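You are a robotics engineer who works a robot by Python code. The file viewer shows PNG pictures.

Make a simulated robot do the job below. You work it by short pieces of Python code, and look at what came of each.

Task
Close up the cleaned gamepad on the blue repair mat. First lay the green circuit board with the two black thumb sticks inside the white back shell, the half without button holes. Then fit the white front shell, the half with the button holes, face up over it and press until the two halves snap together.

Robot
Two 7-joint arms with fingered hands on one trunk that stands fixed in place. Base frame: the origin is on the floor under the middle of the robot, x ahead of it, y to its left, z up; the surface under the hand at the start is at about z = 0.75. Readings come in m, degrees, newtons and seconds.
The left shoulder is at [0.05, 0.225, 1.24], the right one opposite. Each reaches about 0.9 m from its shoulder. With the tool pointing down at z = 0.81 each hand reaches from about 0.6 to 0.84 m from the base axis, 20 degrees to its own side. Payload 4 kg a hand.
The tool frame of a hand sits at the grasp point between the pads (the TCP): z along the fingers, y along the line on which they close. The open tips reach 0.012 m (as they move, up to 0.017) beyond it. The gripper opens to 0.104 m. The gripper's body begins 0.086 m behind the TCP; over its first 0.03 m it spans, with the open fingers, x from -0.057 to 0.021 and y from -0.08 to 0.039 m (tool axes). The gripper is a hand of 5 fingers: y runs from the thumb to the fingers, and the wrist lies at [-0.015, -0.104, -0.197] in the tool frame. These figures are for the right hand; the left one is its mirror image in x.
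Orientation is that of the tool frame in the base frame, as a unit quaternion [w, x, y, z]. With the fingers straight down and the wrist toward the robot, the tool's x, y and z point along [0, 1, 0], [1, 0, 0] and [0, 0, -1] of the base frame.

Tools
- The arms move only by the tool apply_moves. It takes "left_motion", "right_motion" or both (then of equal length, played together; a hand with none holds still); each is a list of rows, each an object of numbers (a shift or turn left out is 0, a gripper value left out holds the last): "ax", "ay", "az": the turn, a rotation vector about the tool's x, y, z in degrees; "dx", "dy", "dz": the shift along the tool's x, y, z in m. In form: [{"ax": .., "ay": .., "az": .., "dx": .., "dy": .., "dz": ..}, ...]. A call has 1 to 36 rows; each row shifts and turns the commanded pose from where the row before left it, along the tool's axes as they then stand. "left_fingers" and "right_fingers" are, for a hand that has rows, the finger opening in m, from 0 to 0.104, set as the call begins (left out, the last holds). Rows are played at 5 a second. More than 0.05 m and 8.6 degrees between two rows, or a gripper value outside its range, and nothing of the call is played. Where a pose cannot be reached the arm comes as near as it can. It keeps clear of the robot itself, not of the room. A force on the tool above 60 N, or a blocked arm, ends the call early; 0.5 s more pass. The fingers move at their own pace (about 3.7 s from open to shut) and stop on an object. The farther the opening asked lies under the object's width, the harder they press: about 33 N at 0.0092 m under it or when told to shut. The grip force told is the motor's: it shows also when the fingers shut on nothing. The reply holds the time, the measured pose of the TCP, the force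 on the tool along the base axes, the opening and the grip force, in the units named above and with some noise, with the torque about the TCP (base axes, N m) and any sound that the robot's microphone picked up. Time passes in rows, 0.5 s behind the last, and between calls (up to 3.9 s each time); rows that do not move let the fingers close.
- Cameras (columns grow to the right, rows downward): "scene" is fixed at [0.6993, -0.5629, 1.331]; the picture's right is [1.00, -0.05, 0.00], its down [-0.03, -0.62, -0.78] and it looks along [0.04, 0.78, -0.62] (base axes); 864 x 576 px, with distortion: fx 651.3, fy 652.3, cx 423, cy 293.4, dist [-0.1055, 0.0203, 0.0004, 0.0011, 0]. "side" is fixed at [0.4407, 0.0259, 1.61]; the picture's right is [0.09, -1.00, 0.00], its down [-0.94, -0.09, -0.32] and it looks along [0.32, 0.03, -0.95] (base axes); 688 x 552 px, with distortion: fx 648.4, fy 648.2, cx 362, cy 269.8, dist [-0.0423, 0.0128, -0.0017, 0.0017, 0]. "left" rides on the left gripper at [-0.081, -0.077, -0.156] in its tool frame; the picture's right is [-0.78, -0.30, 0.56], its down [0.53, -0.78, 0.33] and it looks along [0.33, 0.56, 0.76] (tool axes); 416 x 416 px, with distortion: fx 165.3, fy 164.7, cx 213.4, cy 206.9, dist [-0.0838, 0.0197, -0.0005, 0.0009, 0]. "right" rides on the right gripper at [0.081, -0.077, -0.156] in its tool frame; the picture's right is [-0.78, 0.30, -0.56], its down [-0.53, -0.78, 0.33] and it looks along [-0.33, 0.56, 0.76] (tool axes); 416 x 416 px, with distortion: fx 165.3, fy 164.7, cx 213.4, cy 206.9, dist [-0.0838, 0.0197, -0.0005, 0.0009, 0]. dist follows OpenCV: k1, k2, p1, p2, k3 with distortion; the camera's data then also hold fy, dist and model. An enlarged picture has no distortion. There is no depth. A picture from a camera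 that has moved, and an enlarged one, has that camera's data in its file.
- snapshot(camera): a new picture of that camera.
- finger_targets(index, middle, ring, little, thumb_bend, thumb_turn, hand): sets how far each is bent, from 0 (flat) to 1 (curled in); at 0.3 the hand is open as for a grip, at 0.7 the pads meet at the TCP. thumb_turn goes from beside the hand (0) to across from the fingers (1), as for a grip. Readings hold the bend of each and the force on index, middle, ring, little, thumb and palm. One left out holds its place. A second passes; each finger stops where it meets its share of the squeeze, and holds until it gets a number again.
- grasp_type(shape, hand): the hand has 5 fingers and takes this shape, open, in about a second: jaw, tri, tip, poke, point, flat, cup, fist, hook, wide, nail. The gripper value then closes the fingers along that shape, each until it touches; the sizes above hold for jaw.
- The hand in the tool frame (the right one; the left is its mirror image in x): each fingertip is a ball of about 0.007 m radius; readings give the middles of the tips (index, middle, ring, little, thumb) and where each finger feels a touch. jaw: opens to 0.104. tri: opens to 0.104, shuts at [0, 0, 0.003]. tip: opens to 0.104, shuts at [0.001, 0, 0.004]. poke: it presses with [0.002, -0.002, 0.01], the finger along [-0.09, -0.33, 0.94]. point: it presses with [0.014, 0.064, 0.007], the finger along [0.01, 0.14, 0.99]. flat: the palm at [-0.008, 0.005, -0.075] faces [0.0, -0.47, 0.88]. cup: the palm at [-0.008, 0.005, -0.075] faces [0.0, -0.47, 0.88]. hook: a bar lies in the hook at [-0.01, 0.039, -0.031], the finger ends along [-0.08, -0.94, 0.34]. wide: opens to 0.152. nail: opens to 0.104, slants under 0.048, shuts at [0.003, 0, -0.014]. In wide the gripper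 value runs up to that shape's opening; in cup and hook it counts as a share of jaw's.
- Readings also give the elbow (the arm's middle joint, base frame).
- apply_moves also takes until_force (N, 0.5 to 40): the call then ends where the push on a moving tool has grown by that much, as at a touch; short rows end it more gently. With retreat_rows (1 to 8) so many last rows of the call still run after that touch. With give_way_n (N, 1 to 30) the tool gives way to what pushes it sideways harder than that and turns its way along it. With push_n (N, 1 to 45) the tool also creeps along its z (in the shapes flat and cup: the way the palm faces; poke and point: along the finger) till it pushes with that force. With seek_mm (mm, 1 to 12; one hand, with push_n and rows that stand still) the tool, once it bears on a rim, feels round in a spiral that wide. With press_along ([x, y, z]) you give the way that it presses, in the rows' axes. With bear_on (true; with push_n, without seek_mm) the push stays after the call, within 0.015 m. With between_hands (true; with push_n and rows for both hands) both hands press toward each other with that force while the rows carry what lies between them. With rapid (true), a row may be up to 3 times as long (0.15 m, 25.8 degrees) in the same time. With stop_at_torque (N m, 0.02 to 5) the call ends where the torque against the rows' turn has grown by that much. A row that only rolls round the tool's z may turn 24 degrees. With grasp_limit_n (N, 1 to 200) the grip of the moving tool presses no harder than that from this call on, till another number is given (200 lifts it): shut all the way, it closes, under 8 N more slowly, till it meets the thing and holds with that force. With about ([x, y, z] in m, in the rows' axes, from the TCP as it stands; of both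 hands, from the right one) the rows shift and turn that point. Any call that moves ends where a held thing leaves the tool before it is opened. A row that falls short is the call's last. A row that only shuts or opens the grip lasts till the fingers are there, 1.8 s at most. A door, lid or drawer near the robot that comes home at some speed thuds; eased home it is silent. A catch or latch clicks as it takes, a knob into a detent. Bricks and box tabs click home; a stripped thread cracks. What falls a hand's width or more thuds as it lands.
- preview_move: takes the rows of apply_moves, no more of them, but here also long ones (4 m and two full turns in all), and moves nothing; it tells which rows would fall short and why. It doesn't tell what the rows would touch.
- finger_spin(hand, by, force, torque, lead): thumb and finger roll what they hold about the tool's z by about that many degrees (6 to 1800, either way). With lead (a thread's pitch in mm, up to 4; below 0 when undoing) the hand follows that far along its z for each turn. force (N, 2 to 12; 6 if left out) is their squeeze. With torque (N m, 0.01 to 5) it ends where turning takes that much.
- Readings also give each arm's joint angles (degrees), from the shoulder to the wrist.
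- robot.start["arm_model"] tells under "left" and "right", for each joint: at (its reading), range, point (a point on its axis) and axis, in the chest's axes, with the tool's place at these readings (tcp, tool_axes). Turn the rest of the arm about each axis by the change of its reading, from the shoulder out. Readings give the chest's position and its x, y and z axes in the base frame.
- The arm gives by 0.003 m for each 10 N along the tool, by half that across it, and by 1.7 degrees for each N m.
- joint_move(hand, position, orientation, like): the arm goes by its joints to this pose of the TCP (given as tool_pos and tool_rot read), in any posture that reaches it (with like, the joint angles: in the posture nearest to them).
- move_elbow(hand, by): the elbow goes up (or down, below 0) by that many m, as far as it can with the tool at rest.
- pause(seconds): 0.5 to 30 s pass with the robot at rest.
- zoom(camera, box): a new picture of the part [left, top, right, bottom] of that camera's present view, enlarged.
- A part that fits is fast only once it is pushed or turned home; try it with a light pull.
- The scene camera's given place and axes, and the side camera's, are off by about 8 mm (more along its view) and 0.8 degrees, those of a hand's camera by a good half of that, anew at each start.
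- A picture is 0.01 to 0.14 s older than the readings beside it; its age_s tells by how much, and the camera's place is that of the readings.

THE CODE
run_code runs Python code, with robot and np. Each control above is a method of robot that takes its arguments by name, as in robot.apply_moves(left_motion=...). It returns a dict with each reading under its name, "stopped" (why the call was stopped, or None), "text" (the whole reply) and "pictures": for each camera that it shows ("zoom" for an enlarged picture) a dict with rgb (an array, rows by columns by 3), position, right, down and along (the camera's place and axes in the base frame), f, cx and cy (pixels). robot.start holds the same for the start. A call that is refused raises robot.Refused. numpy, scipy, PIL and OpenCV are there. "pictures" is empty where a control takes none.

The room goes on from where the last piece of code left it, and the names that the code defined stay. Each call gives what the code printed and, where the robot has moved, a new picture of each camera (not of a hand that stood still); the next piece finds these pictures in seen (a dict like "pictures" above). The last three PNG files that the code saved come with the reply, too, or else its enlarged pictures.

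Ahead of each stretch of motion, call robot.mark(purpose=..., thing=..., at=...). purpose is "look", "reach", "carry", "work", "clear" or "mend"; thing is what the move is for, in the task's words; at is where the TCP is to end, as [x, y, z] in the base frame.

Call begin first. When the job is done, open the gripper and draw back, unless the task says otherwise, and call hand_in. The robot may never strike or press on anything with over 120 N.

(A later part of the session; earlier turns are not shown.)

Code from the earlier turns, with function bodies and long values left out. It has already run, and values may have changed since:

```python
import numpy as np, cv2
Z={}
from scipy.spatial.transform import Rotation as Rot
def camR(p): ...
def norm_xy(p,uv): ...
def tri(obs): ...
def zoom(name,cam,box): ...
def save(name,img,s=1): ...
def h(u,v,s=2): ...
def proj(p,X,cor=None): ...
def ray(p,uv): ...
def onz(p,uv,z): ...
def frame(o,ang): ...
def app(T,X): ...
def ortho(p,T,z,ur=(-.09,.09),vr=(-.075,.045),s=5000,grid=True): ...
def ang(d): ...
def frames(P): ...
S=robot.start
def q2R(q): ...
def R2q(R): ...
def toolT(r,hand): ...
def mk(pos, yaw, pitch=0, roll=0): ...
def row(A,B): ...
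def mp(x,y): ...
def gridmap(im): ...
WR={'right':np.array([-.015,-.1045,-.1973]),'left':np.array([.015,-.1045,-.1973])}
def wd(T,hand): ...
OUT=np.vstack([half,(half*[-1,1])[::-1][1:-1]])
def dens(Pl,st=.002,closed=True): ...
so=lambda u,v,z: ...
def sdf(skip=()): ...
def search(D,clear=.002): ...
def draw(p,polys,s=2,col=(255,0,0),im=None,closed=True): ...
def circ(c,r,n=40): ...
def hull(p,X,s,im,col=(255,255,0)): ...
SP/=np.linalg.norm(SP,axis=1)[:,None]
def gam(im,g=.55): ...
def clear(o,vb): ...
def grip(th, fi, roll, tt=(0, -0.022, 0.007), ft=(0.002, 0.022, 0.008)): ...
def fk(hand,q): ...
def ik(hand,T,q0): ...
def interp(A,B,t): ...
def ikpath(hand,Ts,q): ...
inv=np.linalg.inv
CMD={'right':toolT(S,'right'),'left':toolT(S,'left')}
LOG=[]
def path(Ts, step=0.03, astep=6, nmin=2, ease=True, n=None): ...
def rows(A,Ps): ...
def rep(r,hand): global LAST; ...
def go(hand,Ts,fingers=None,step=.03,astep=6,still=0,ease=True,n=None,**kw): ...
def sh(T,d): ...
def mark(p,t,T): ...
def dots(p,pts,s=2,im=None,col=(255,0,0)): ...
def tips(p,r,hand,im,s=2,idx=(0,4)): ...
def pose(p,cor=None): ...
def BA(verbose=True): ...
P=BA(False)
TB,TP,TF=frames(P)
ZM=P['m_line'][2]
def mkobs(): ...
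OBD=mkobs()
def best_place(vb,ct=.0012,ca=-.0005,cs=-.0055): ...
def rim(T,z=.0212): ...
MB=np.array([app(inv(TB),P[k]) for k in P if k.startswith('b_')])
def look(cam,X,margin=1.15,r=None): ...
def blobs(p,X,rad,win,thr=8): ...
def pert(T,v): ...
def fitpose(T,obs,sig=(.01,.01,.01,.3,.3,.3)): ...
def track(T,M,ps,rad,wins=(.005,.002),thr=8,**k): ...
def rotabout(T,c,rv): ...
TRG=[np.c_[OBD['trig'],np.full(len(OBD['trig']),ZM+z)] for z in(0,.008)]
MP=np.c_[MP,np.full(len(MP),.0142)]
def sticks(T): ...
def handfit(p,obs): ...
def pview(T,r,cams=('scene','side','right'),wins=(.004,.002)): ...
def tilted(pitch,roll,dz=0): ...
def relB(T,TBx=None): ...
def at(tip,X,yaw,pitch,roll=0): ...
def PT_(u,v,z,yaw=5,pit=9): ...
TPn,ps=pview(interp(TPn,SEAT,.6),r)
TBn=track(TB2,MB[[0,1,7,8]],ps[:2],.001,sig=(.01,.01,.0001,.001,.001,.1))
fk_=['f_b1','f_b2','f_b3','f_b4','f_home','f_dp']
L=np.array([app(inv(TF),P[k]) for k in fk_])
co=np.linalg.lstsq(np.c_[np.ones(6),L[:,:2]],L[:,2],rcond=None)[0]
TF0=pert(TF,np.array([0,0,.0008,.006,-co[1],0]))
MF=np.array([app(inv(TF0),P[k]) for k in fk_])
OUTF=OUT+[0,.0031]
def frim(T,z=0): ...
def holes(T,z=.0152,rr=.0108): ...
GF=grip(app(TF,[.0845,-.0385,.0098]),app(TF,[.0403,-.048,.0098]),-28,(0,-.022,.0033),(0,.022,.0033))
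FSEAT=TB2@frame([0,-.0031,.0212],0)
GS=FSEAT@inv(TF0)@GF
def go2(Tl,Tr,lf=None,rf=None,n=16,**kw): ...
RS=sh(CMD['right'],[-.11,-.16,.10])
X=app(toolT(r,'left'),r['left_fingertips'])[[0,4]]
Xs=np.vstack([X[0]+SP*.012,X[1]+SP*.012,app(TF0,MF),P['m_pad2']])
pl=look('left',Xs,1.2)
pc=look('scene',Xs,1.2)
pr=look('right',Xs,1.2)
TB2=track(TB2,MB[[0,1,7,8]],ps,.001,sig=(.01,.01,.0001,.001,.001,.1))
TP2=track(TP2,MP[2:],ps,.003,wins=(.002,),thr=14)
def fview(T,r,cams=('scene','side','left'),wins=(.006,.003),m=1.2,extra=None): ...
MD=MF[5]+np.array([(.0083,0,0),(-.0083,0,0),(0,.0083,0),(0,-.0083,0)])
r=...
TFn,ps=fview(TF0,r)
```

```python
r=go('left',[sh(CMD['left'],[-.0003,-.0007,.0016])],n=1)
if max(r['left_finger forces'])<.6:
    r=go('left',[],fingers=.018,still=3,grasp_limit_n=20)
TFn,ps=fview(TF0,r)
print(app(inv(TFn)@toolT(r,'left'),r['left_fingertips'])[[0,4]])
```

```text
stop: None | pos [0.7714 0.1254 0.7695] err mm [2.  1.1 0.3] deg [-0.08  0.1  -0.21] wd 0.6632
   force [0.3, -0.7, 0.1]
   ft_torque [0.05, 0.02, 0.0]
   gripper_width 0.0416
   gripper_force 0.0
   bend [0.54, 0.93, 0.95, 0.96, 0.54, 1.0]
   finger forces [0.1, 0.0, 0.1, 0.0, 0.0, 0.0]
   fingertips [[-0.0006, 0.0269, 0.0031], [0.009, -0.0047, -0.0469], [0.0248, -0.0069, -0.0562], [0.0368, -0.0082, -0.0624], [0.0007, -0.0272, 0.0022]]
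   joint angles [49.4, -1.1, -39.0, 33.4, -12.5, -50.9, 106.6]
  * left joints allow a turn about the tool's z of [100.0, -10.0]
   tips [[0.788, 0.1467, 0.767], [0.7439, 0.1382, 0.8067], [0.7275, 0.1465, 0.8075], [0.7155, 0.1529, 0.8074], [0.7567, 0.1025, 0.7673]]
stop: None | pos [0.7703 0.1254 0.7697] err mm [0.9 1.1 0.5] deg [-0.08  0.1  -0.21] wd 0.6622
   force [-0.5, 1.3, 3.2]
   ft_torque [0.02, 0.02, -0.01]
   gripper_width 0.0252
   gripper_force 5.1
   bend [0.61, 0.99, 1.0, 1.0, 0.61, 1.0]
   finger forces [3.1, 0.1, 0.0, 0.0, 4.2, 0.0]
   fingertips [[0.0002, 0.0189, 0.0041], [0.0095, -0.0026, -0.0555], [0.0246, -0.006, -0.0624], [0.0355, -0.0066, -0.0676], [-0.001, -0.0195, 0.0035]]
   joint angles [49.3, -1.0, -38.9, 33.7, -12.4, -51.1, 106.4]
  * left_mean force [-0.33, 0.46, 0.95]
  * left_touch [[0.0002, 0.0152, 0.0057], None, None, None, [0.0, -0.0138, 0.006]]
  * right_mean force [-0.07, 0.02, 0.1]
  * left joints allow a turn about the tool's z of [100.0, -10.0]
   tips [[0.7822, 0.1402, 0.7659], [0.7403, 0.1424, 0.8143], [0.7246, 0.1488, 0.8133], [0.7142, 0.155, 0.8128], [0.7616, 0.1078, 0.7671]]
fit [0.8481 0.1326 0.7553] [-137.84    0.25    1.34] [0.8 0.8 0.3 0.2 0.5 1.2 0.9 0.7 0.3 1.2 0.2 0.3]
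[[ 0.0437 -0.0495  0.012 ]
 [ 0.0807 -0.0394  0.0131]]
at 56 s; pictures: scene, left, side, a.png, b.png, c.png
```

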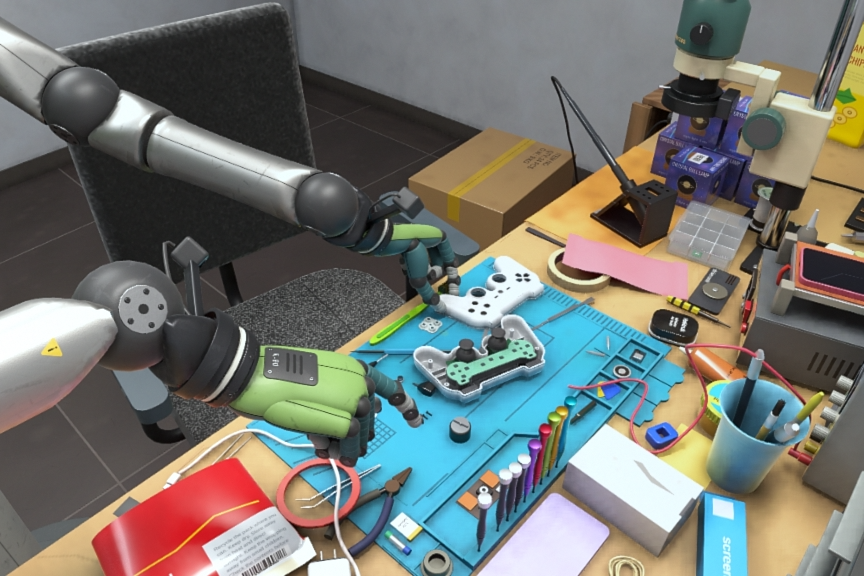

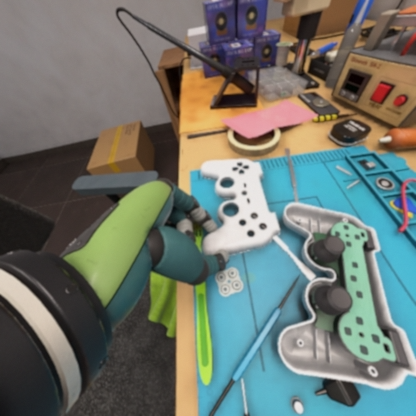

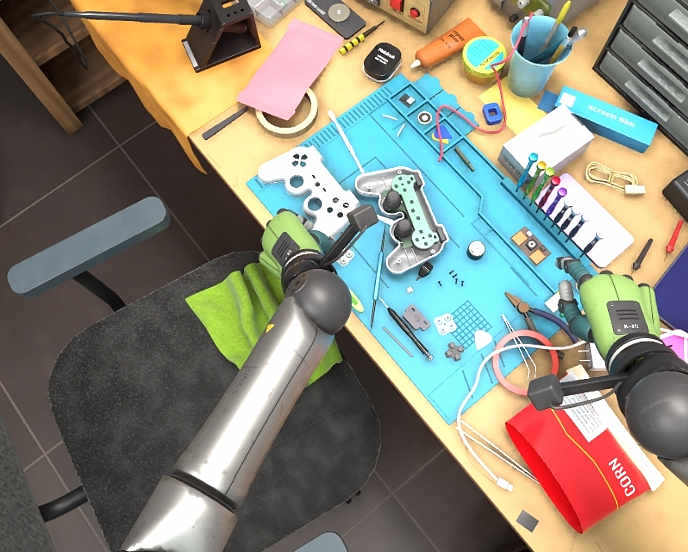

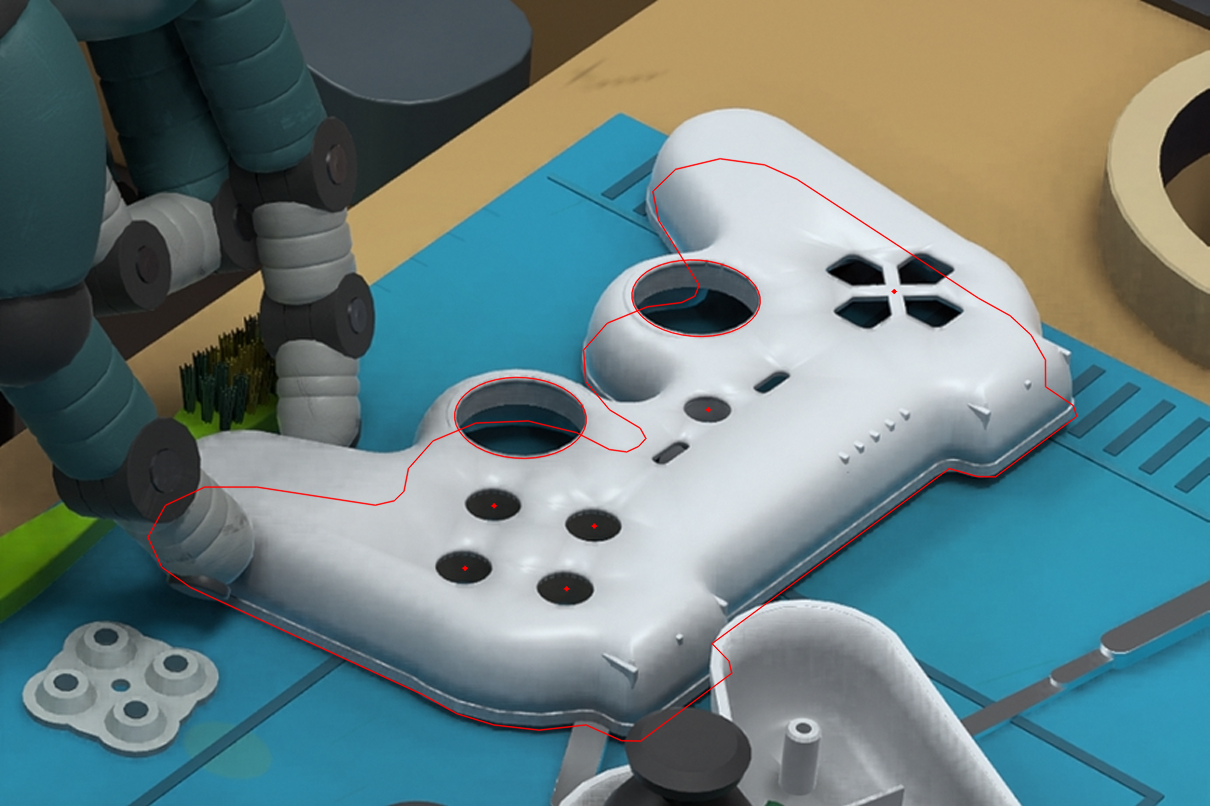

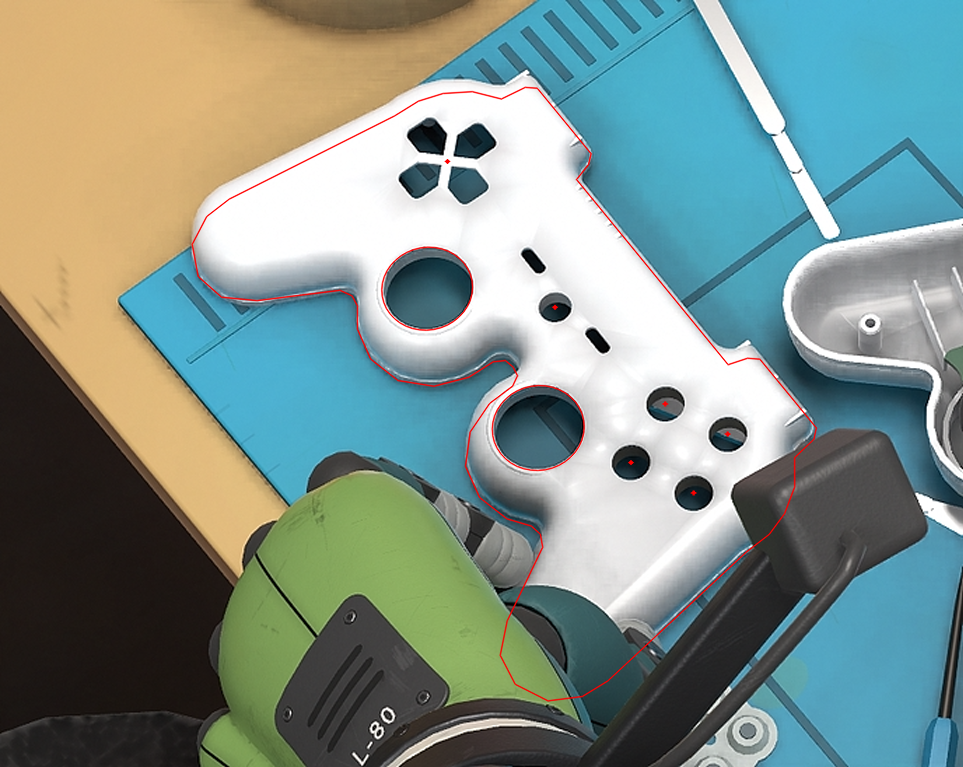

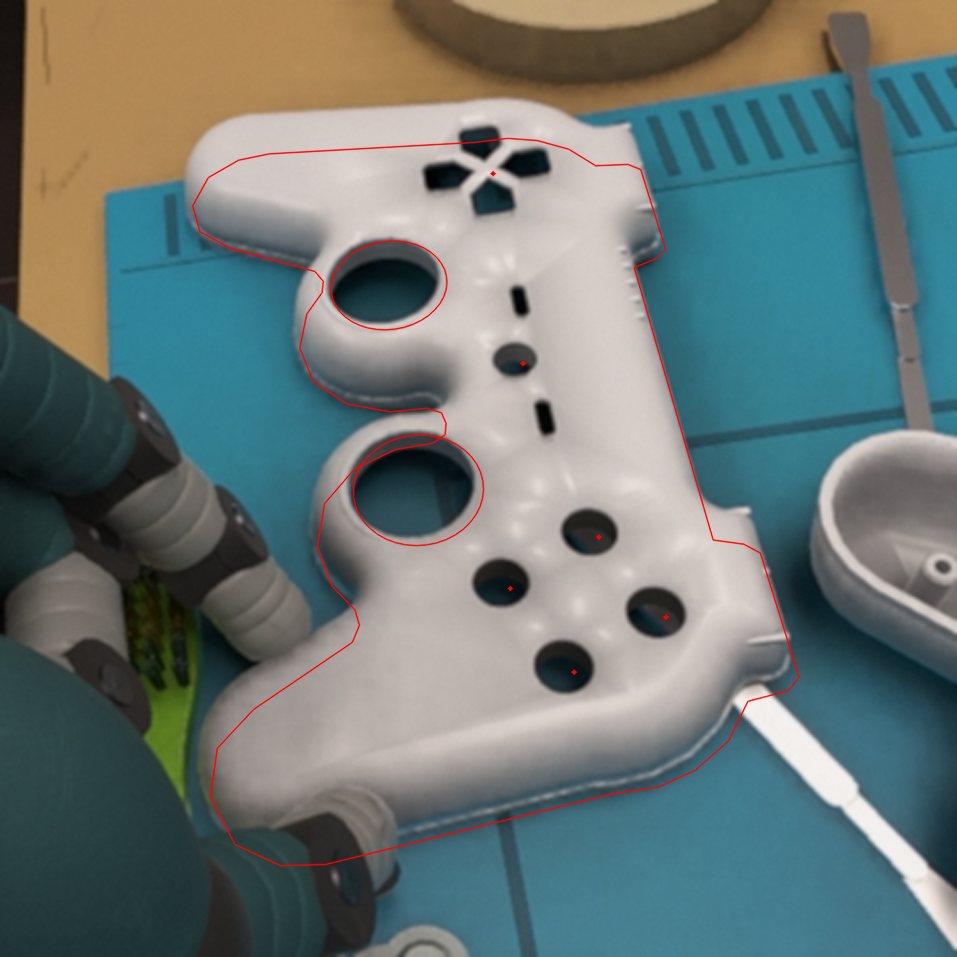

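```python
E=sh(CMD['left'],[.001,-.001,-.0012]);mark('mend','white front shell',E)
r=robot.apply_moves(left_motion=[dict(dx=0)]+rows(CMD['left'],path([CMD['left'],E],n=2)),left_fingers=.033);CMD['left']=E;rep(r,'left')
print(app(inv(TFn)@toolT(r,'left'),r['left_fingertips'])[[0,4]])
if r['left_tool_pos'][2]<.7677:
    r=go('left',[],fingers=.018,still=4,grasp_limit_n=20)
TFn,ps=fview(TFn,r)
print(app(inv(TFn)@toolT(r,'left'),r['left_fingertips'])[[0,4]])
```

```text
stop: None | pos [0.7714 0.1258 0.7661] err mm [ 1.   2.5 -1.9] deg [ 0.06  0.29 -0.09] wd 0.6652
   force [0.6, 0.4, 0.2]
   ft_torque [-0.02, 0.02, -0.01]
   gripper_width 0.0344
   gripper_force 0.2
   bend [0.57, 0.94, 0.96, 0.98, 0.57, 1.0]
   finger forces [0.1, 0.0, 0.1, 0.1, 0.1, 0.0]
   fingertips [[-0.0004, 0.0231, 0.0034], [0.0074, -0.0039, -0.0487], [0.025, -0.0063, -0.0563], [0.0372, -0.007, -0.0652], [0.0, -0.0244, 0.0029]]
   joint angles [49.4, -1.2, -39.0, 32.9, -12.7, -50.7, 106.8]
  * left joints allow a turn about the tool's z of [90.0, -10.0]
   tips [[0.7858, 0.144, 0.7632], [0.7449, 0.1388, 0.8058], [0.7277, 0.1473, 0.8043], [0.7149, 0.155, 0.8065], [0.759, 0.1047, 0.7636]]
[[ 0.0385 -0.0501  0.0092]
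 [ 0.0846 -0.0389  0.0095]]
stop: None | pos [0.7703 0.1244 0.7664] err mm [-0.1  1.1 -1.6] deg [ 0.12  0.27 -0.3 ] wd 0.6642
   force [-0.7, 0.6, 0.5]
   ft_torque [0.04, -0.02, -0.07]
   gripper_width 0.0217
   gripper_force 16.9
   bend [0.62, 1.0, 1.0, 1.0, 0.6, 1.0]
   finger forces [15.7, 0.0, 0.0, 0.1, 16.3, 0.0]
   fingertips [[0.0, 0.0187, 0.0041], [0.0078, -0.004, -0.0583], [0.0252, -0.0068, -0.0645], [0.0363, -0.0067, -0.0691], [-0.0018, -0.0202, 0.0032]]
   joint angles [49.5, -1.4, -39.0, 32.7, -12.7, -50.6, 106.8]
  * left_mean force [0.15, 0.28, 0.53]
  * left_touch [[-0.0014, 0.0136, 0.0048], None, None, None, [-0.0019, -0.0158, 0.0035]]
  * right_mean force [0.05, -0.08, -0.2]
  * left joints allow a turn about the tool's z of [90.0, -10.0]
   tips [[0.7823, 0.1389, 0.7628], [0.7398, 0.14, 0.8144], [0.7231, 0.1479, 0.8118], [0.7132, 0.1546, 0.8107], [0.7616, 0.1059, 0.7644]]
fit [0.8491 0.1326 0.7552] [-135.18   -0.24    1.56] [0.5 1.1 0.2 0.5 0.4 1.7 1.6 0.4 0.2 1.1 0.2 0.7]
[[ 0.043  -0.0513  0.0088]
 [ 0.0809 -0.0424  0.0101]]
at 60 s; pictures: scene, left, side, a.png, b.png, c.png
```

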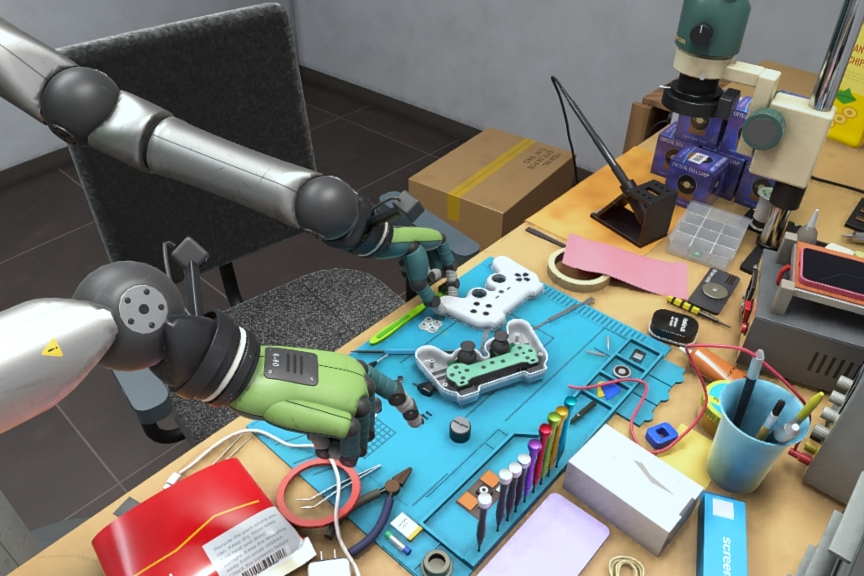

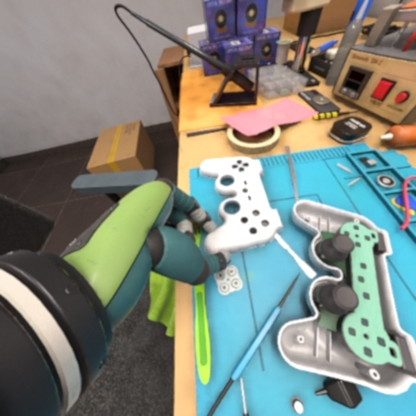

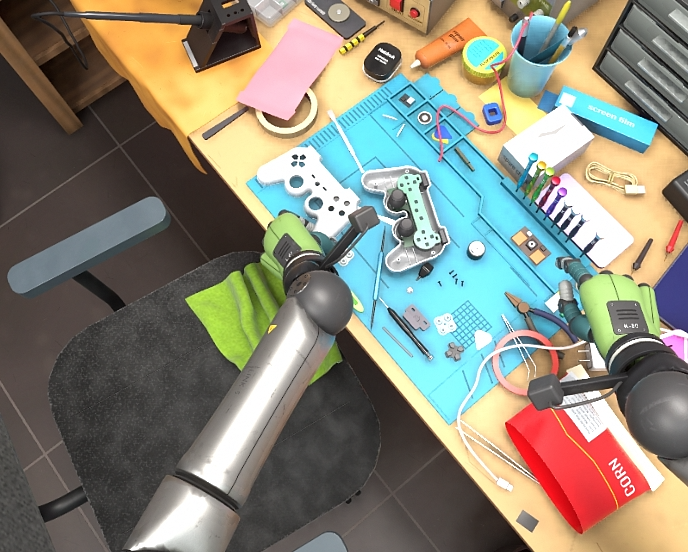

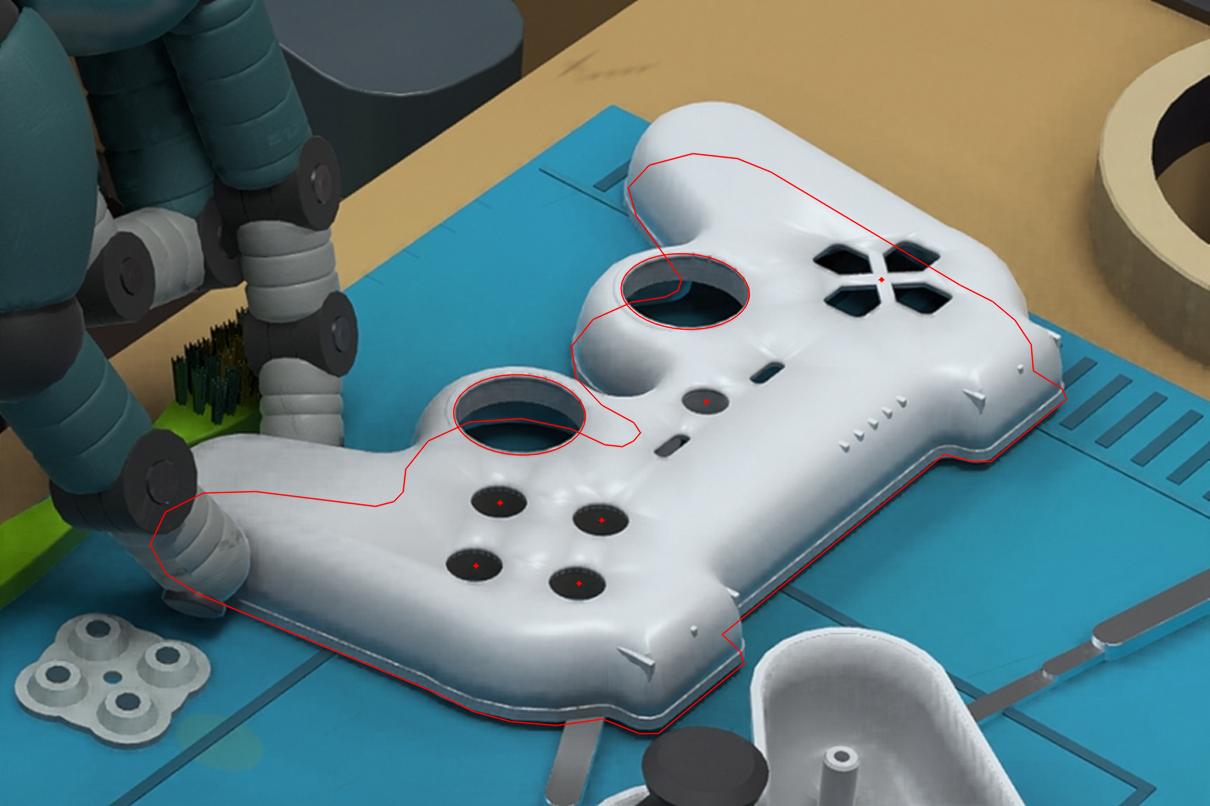

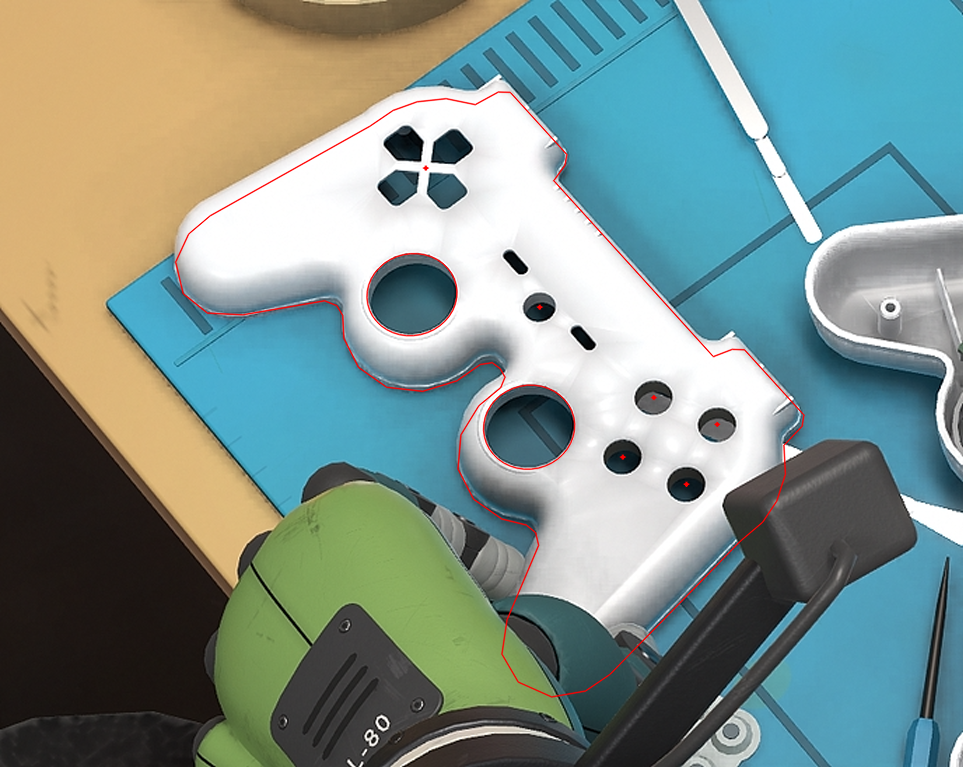

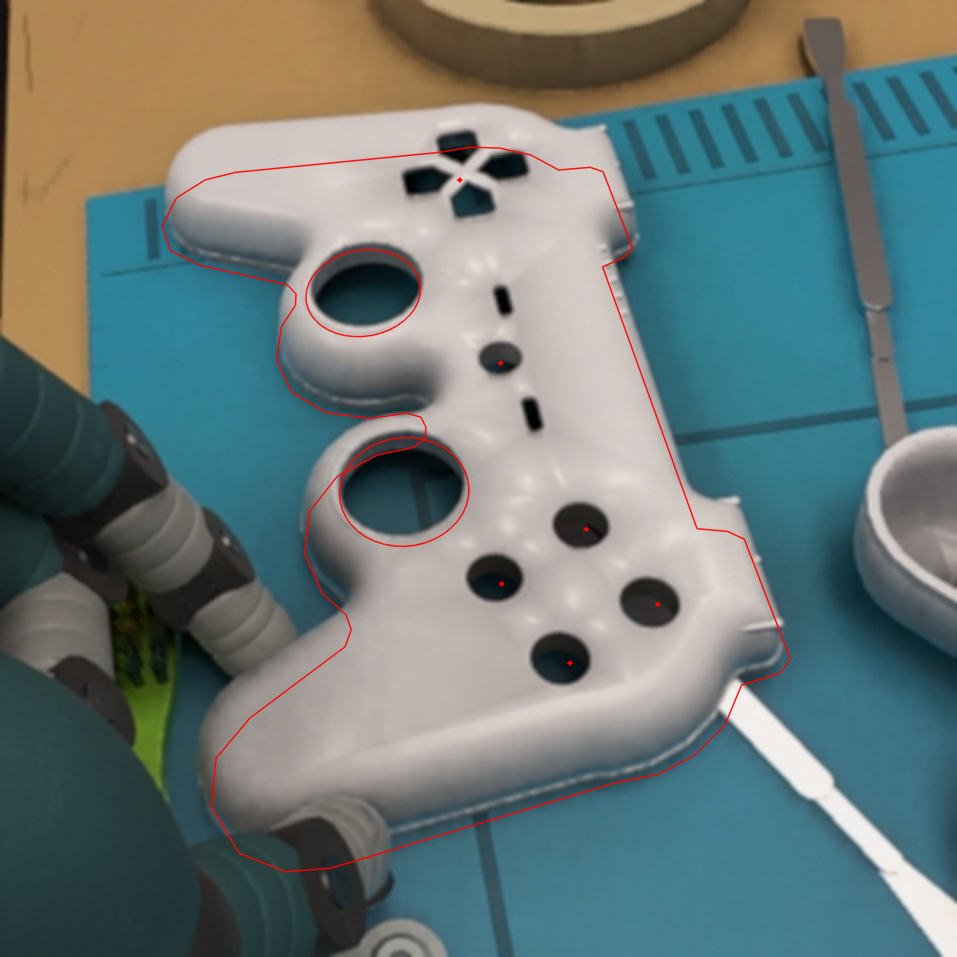

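```python
ps=[look(c,rim(TB2),1.3) for c in('scene','side')];Z['cb4'],Z['sb4']=ps
Tg=rotabout(TB2,app(TB2,[.07,-.03,0]),[0,0,-3.3]);A=inv(TB2)@TP2
TB3=track(Tg,MB[[0,1,7,8]],ps,.001,wins=(.004,.002),sig=(.01,.01,.001,.01,.01,.1));TP3=track(TB3@A,MP[2:],ps,.003,wins=(.004,.002,),thr=14);relB(TP3,TB3)
for n,p in zip('ab',ps): save(n,dots(p,app(TP3,MP),1.4,draw(p,[rim(TB3)]+sticks(TP3)+TRG+[np.c_[OBD['spud'],np.full(len(OBD['spud']),ZM+.001)]],1.4)))
for l in LOG[-3:]: print([x for x in l['text'].split('\n') if not x.startswith(('left_','right_','chest'))])
```

```text
fit [ 0.8157 -0.0131  0.7548] ypr [-159.9     0.05    0.15] [0.8 0.1 0.1 0.4 0.2 0.7 0.1 0.2]
fit [ 0.8144 -0.0102  0.765 ] ypr [-160.25   -0.08    1.04] [0.8 0.3 0.  1.2 0.4 0.3 0.6 0.2 0.4 0.6 0.8 0.4 0.3 0.1 0.8 0.2 0.8 0.5 0.4 0.6 0.7 0.6]
in shell mm [ 0.3 -3.2 10.2] ypr [-0.35 -0.13  0.89]
['time_s: 56.4', "left joints allow a turn about the tool's z of: [100.0, -10.0]"]
['time_s: 58.1', "left joints allow a turn about the tool's z of: [90.0, -10.0]"]
['time_s: 60.0', "left joints allow a turn about the tool's z of: [90.0, -10.0]"]
at 60 s; pictures: a.png, b.png
```

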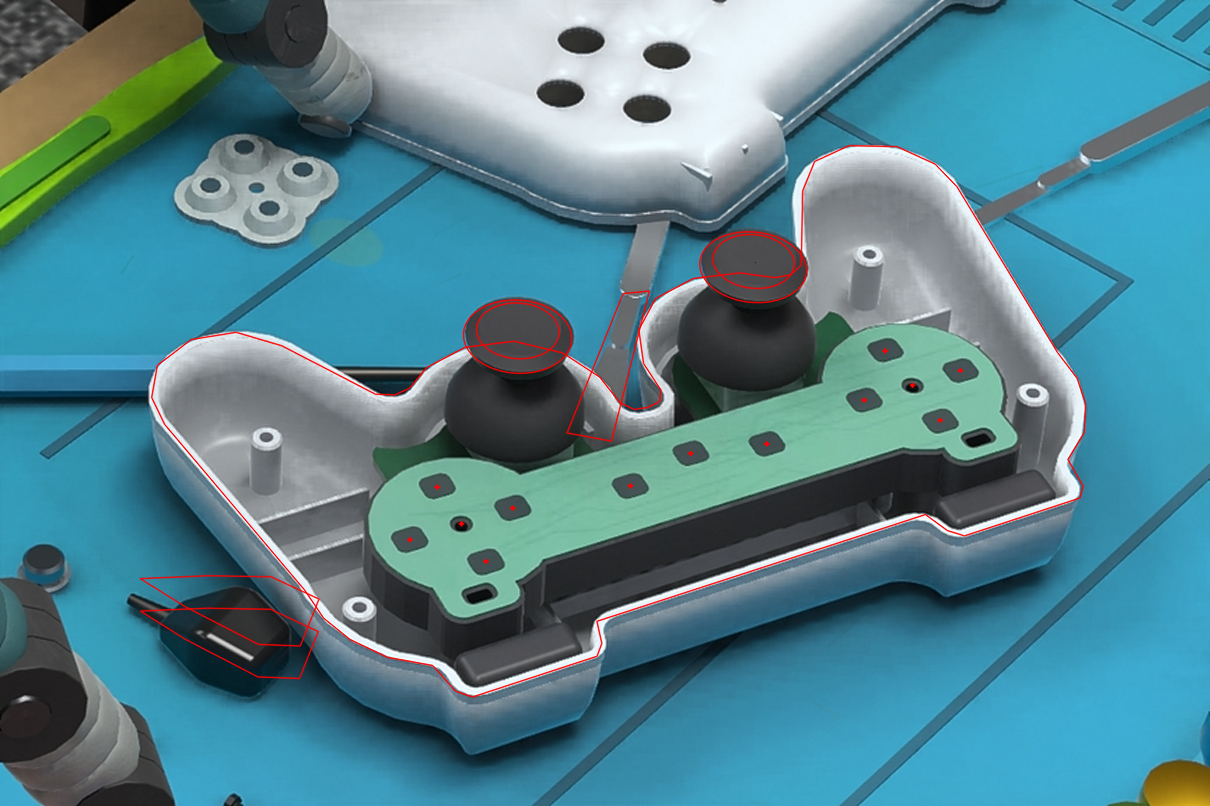

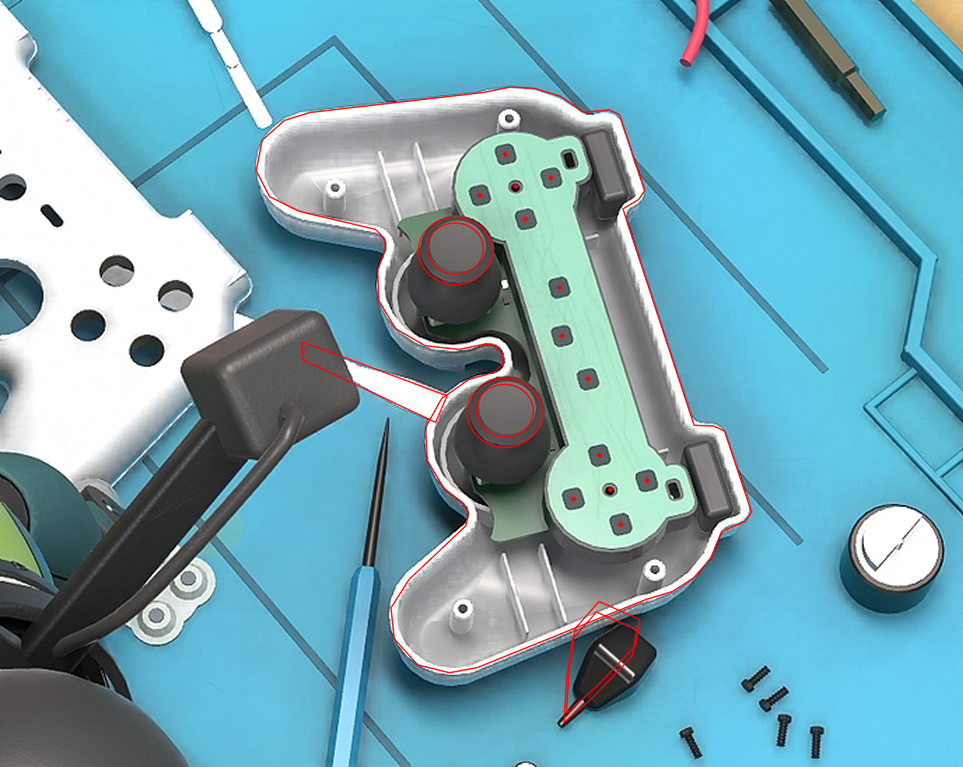

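```python
TB2=TB3.copy();TP2=TP3.copy();FSEAT=TB2@frame([0,-.0031,.0212],0)
HF=inv(CMD['left'])@TFn
mark('carry','white front shell',FSEAT@inv(HF))
r=go('left',[sh(CMD['left'],[0,0,.014])],step=.006)
TFn,ps=fview(CMD['left']@HF,r)
print(app(inv(TFn)@toolT(r,'left'),r['left_fingertips'])[[0,4]])
```

```text
stop: None | pos [0.7714 0.1249 0.7804] err mm [ 1.   1.6 -1.6] deg [ 0.07  0.31 -0.06] wd 0.6589
   force [0.1, 0.2, -0.2]
   ft_torque [0.01, 0.0, -0.02]
   gripper_width 0.0228
   gripper_force 17.2
   bend [0.61, 1.0, 1.0, 1.0, 0.61, 1.0]
   finger forces [14.7, 0.0, 0.0, 0.1, 15.4, 0.0]
   fingertips [[0.0, 0.0187, 0.0041], [0.0079, -0.002, -0.059], [0.0247, -0.0035, -0.0659], [0.0371, -0.0051, -0.071], [-0.0018, -0.0202, 0.0032]]
   joint angles [48.9, -0.3, -38.4, 37.1, -11.8, -53.7, 105.1]
  * left_touch [[-0.0012, 0.0148, 0.0054], None, None, None, [-0.0033, -0.015, 0.0038]]
  * left joints allow a turn about the tool's z of [100.0, -20.0]
   tips [[0.7833, 0.1394, 0.7767], [0.7417, 0.1423, 0.829], [0.7258, 0.1511, 0.8273], [0.7137, 0.1571, 0.826], [0.7628, 0.1064, 0.7784]]
fit [0.8493 0.1339 0.7662] [-134.39   -3.12    0.03] [1.1 0.3 0.9 0.3 0.6 0.5 0.8 0.5 0.3 1.4 0.3 0.1]
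[[ 0.0427 -0.051   0.0082]
 [ 0.0808 -0.0426  0.0079]]
at 61 s; pictures: scene, left, side, a.png, b.png, c.png
```

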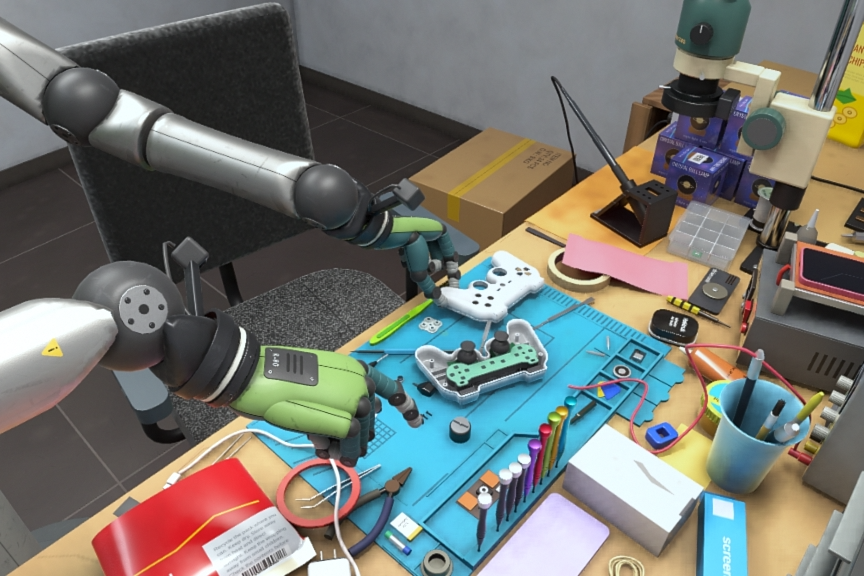

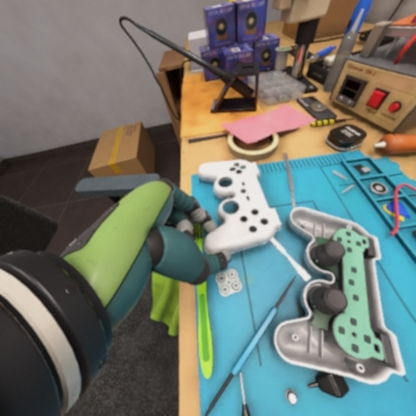

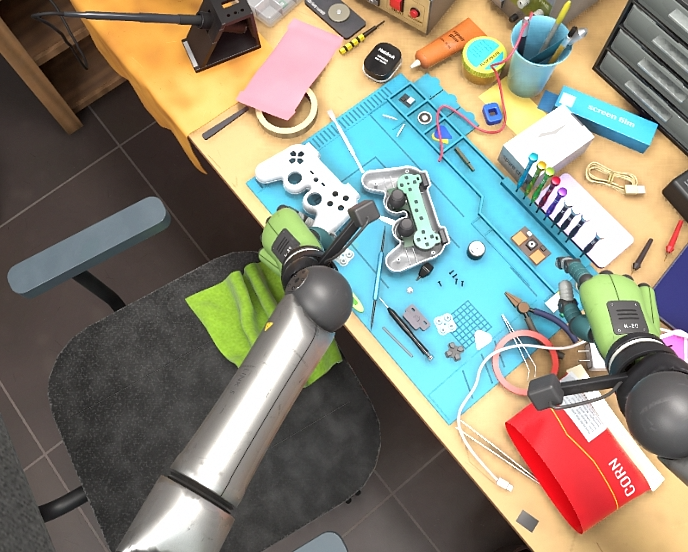

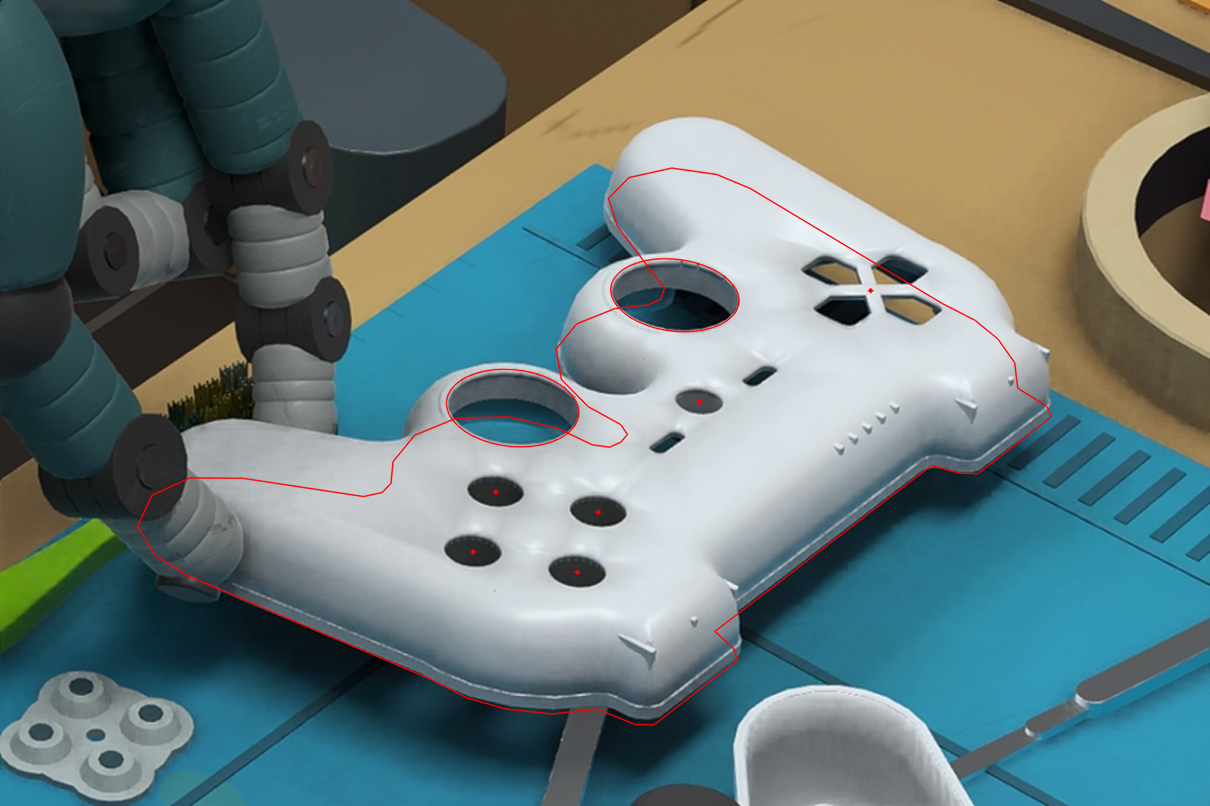

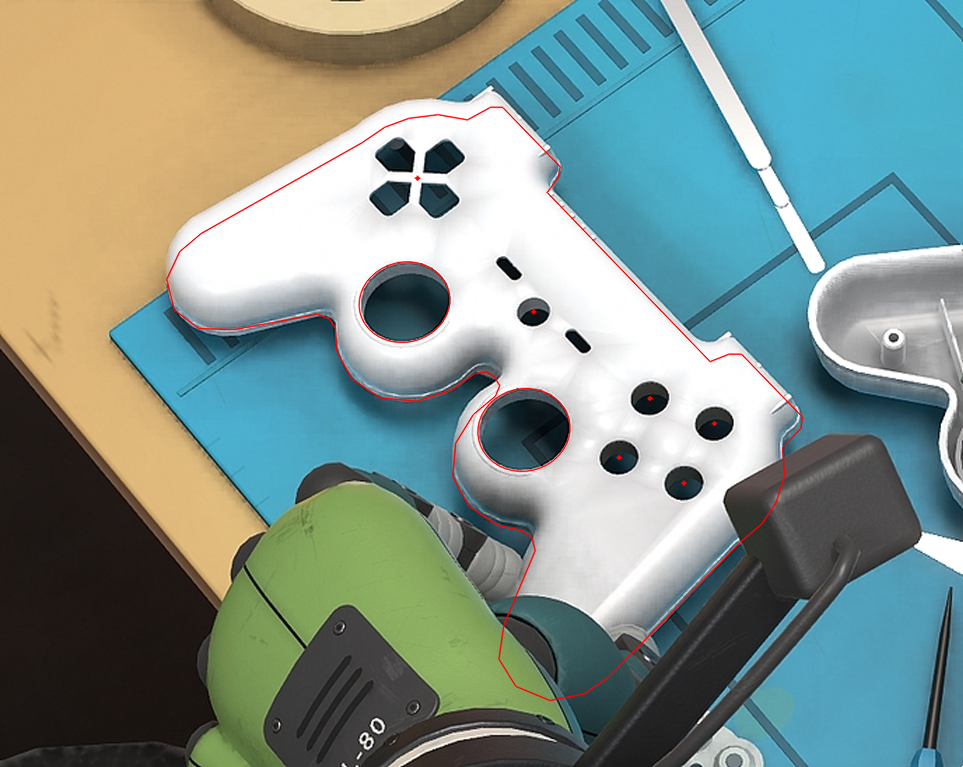

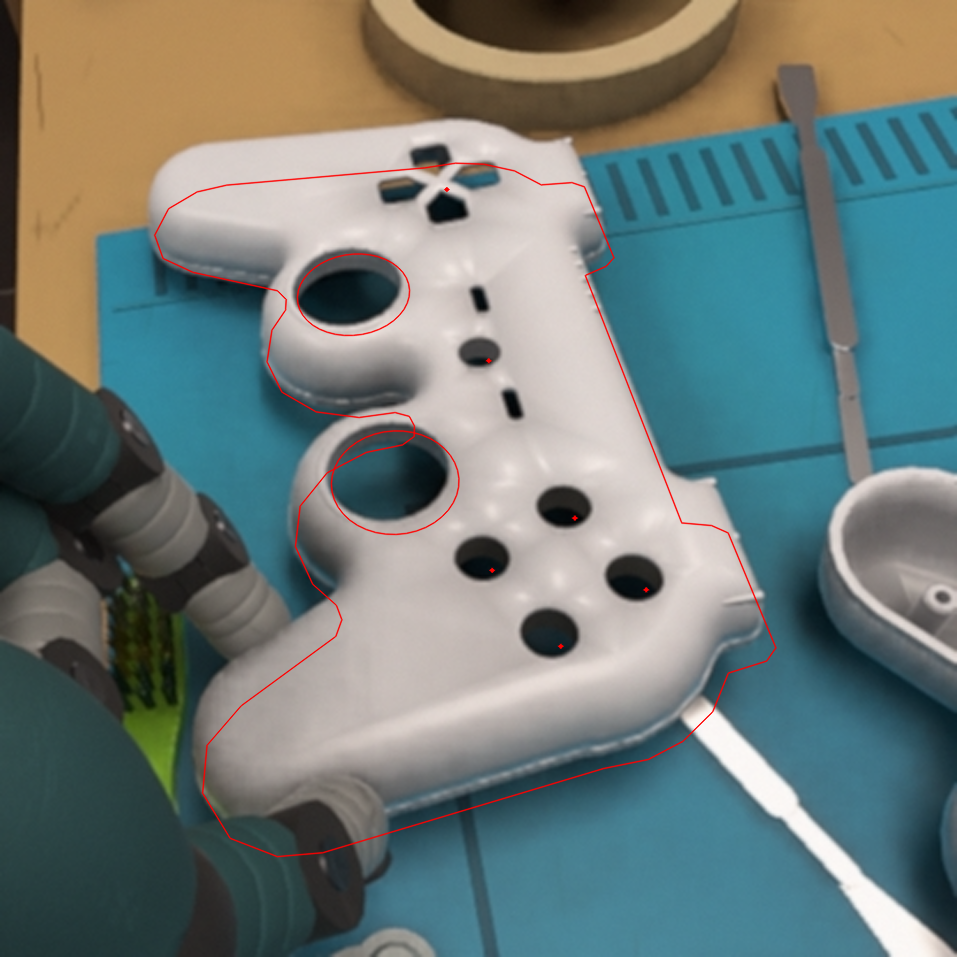

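```python
HF=inv(CMD['left'])@TFn
Hv=sh(FSEAT,[0,0,.026])@inv(HF)
w1=sh(interp(CMD['left'],Hv,.08),[0,0,.045]);w2=sh(interp(CMD['left'],Hv,.92),[0,0,.018])
print([round((frim(p@HF)[:,2].min()-ZM)*1000) for p in path([CMD['left'],w1,w2,Hv],.014,4)])
r=go('left',[w1,w2,Hv],step=.014,astep=4,still=2)
TFn,ps=fview(CMD['left']@HF,r,extra=rim(TB2,0),m=1.1)
relB(TFn,FSEAT);print(app(inv(TFn)@toolT(r,'left'),r['left_fingertips'])[[0,4]])
```

```text
[12, 19, 28, 38, 47, 53, 57, 59, 60, 60, 60, 59, 57, 52, 47]
stop: None | pos [0.7384 0.0151 0.8138] err mm [ 0.3  1.  -0.4] deg [-0.16  0.19  0.11] wd 0.6239
   force [-0.2, 0.9, -1.3]
   ft_torque [-0.01, 0.02, -0.02]
   gripper_width 0.0228
   gripper_force 17.8
   bend [0.61, 1.0, 1.0, 1.0, 0.61, 1.0]
   finger forces [15.3, 0.0, 0.0, 0.1, 16.3, 0.0]
   fingertips [[-0.0025, 0.0179, 0.004], [0.0079, -0.002, -0.059], [0.0247, -0.0035, -0.0659], [0.0371, -0.0051, -0.071], [-0.0024, -0.019, 0.0026]]
   joint angles [44.1, 1.6, -43.7, 54.2, -2.0, -50.2, 85.3]
  * left_mean force [-0.36, -0.34, 0.18]
  * left_touch [[-0.0028, 0.0153, 0.0049], None, None, None, [-0.0017, -0.0154, 0.0039]]
  * right_mean force [0.02, 0.15, 0.18]
  * left joints allow a turn about the tool's z of [50.0, -50.0]
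   tips [[0.7559, 0.0209, 0.8124], [0.7164, 0.0431, 0.8616], [0.7059, 0.0578, 0.8595], [0.6977, 0.0684, 0.8579], [0.7239, 0.0024, 0.8117]]
fit [ 0.8128 -0.0147  0.8039] [-164.09    1.88   -0.67] [0.7 0.2 0.1 0.5 1.8 0.2 0.7 0.5 1.  1.4 0.5 0.5]
in shell mm [ 3.2  3.8 27.9] ypr [-4.19  1.82 -0.82]
[[ 0.0447 -0.0499  0.0093]
 [ 0.0805 -0.041   0.01  ]]
at 65 s; pictures: scene, left, side, a.png, b.png, c.png
```

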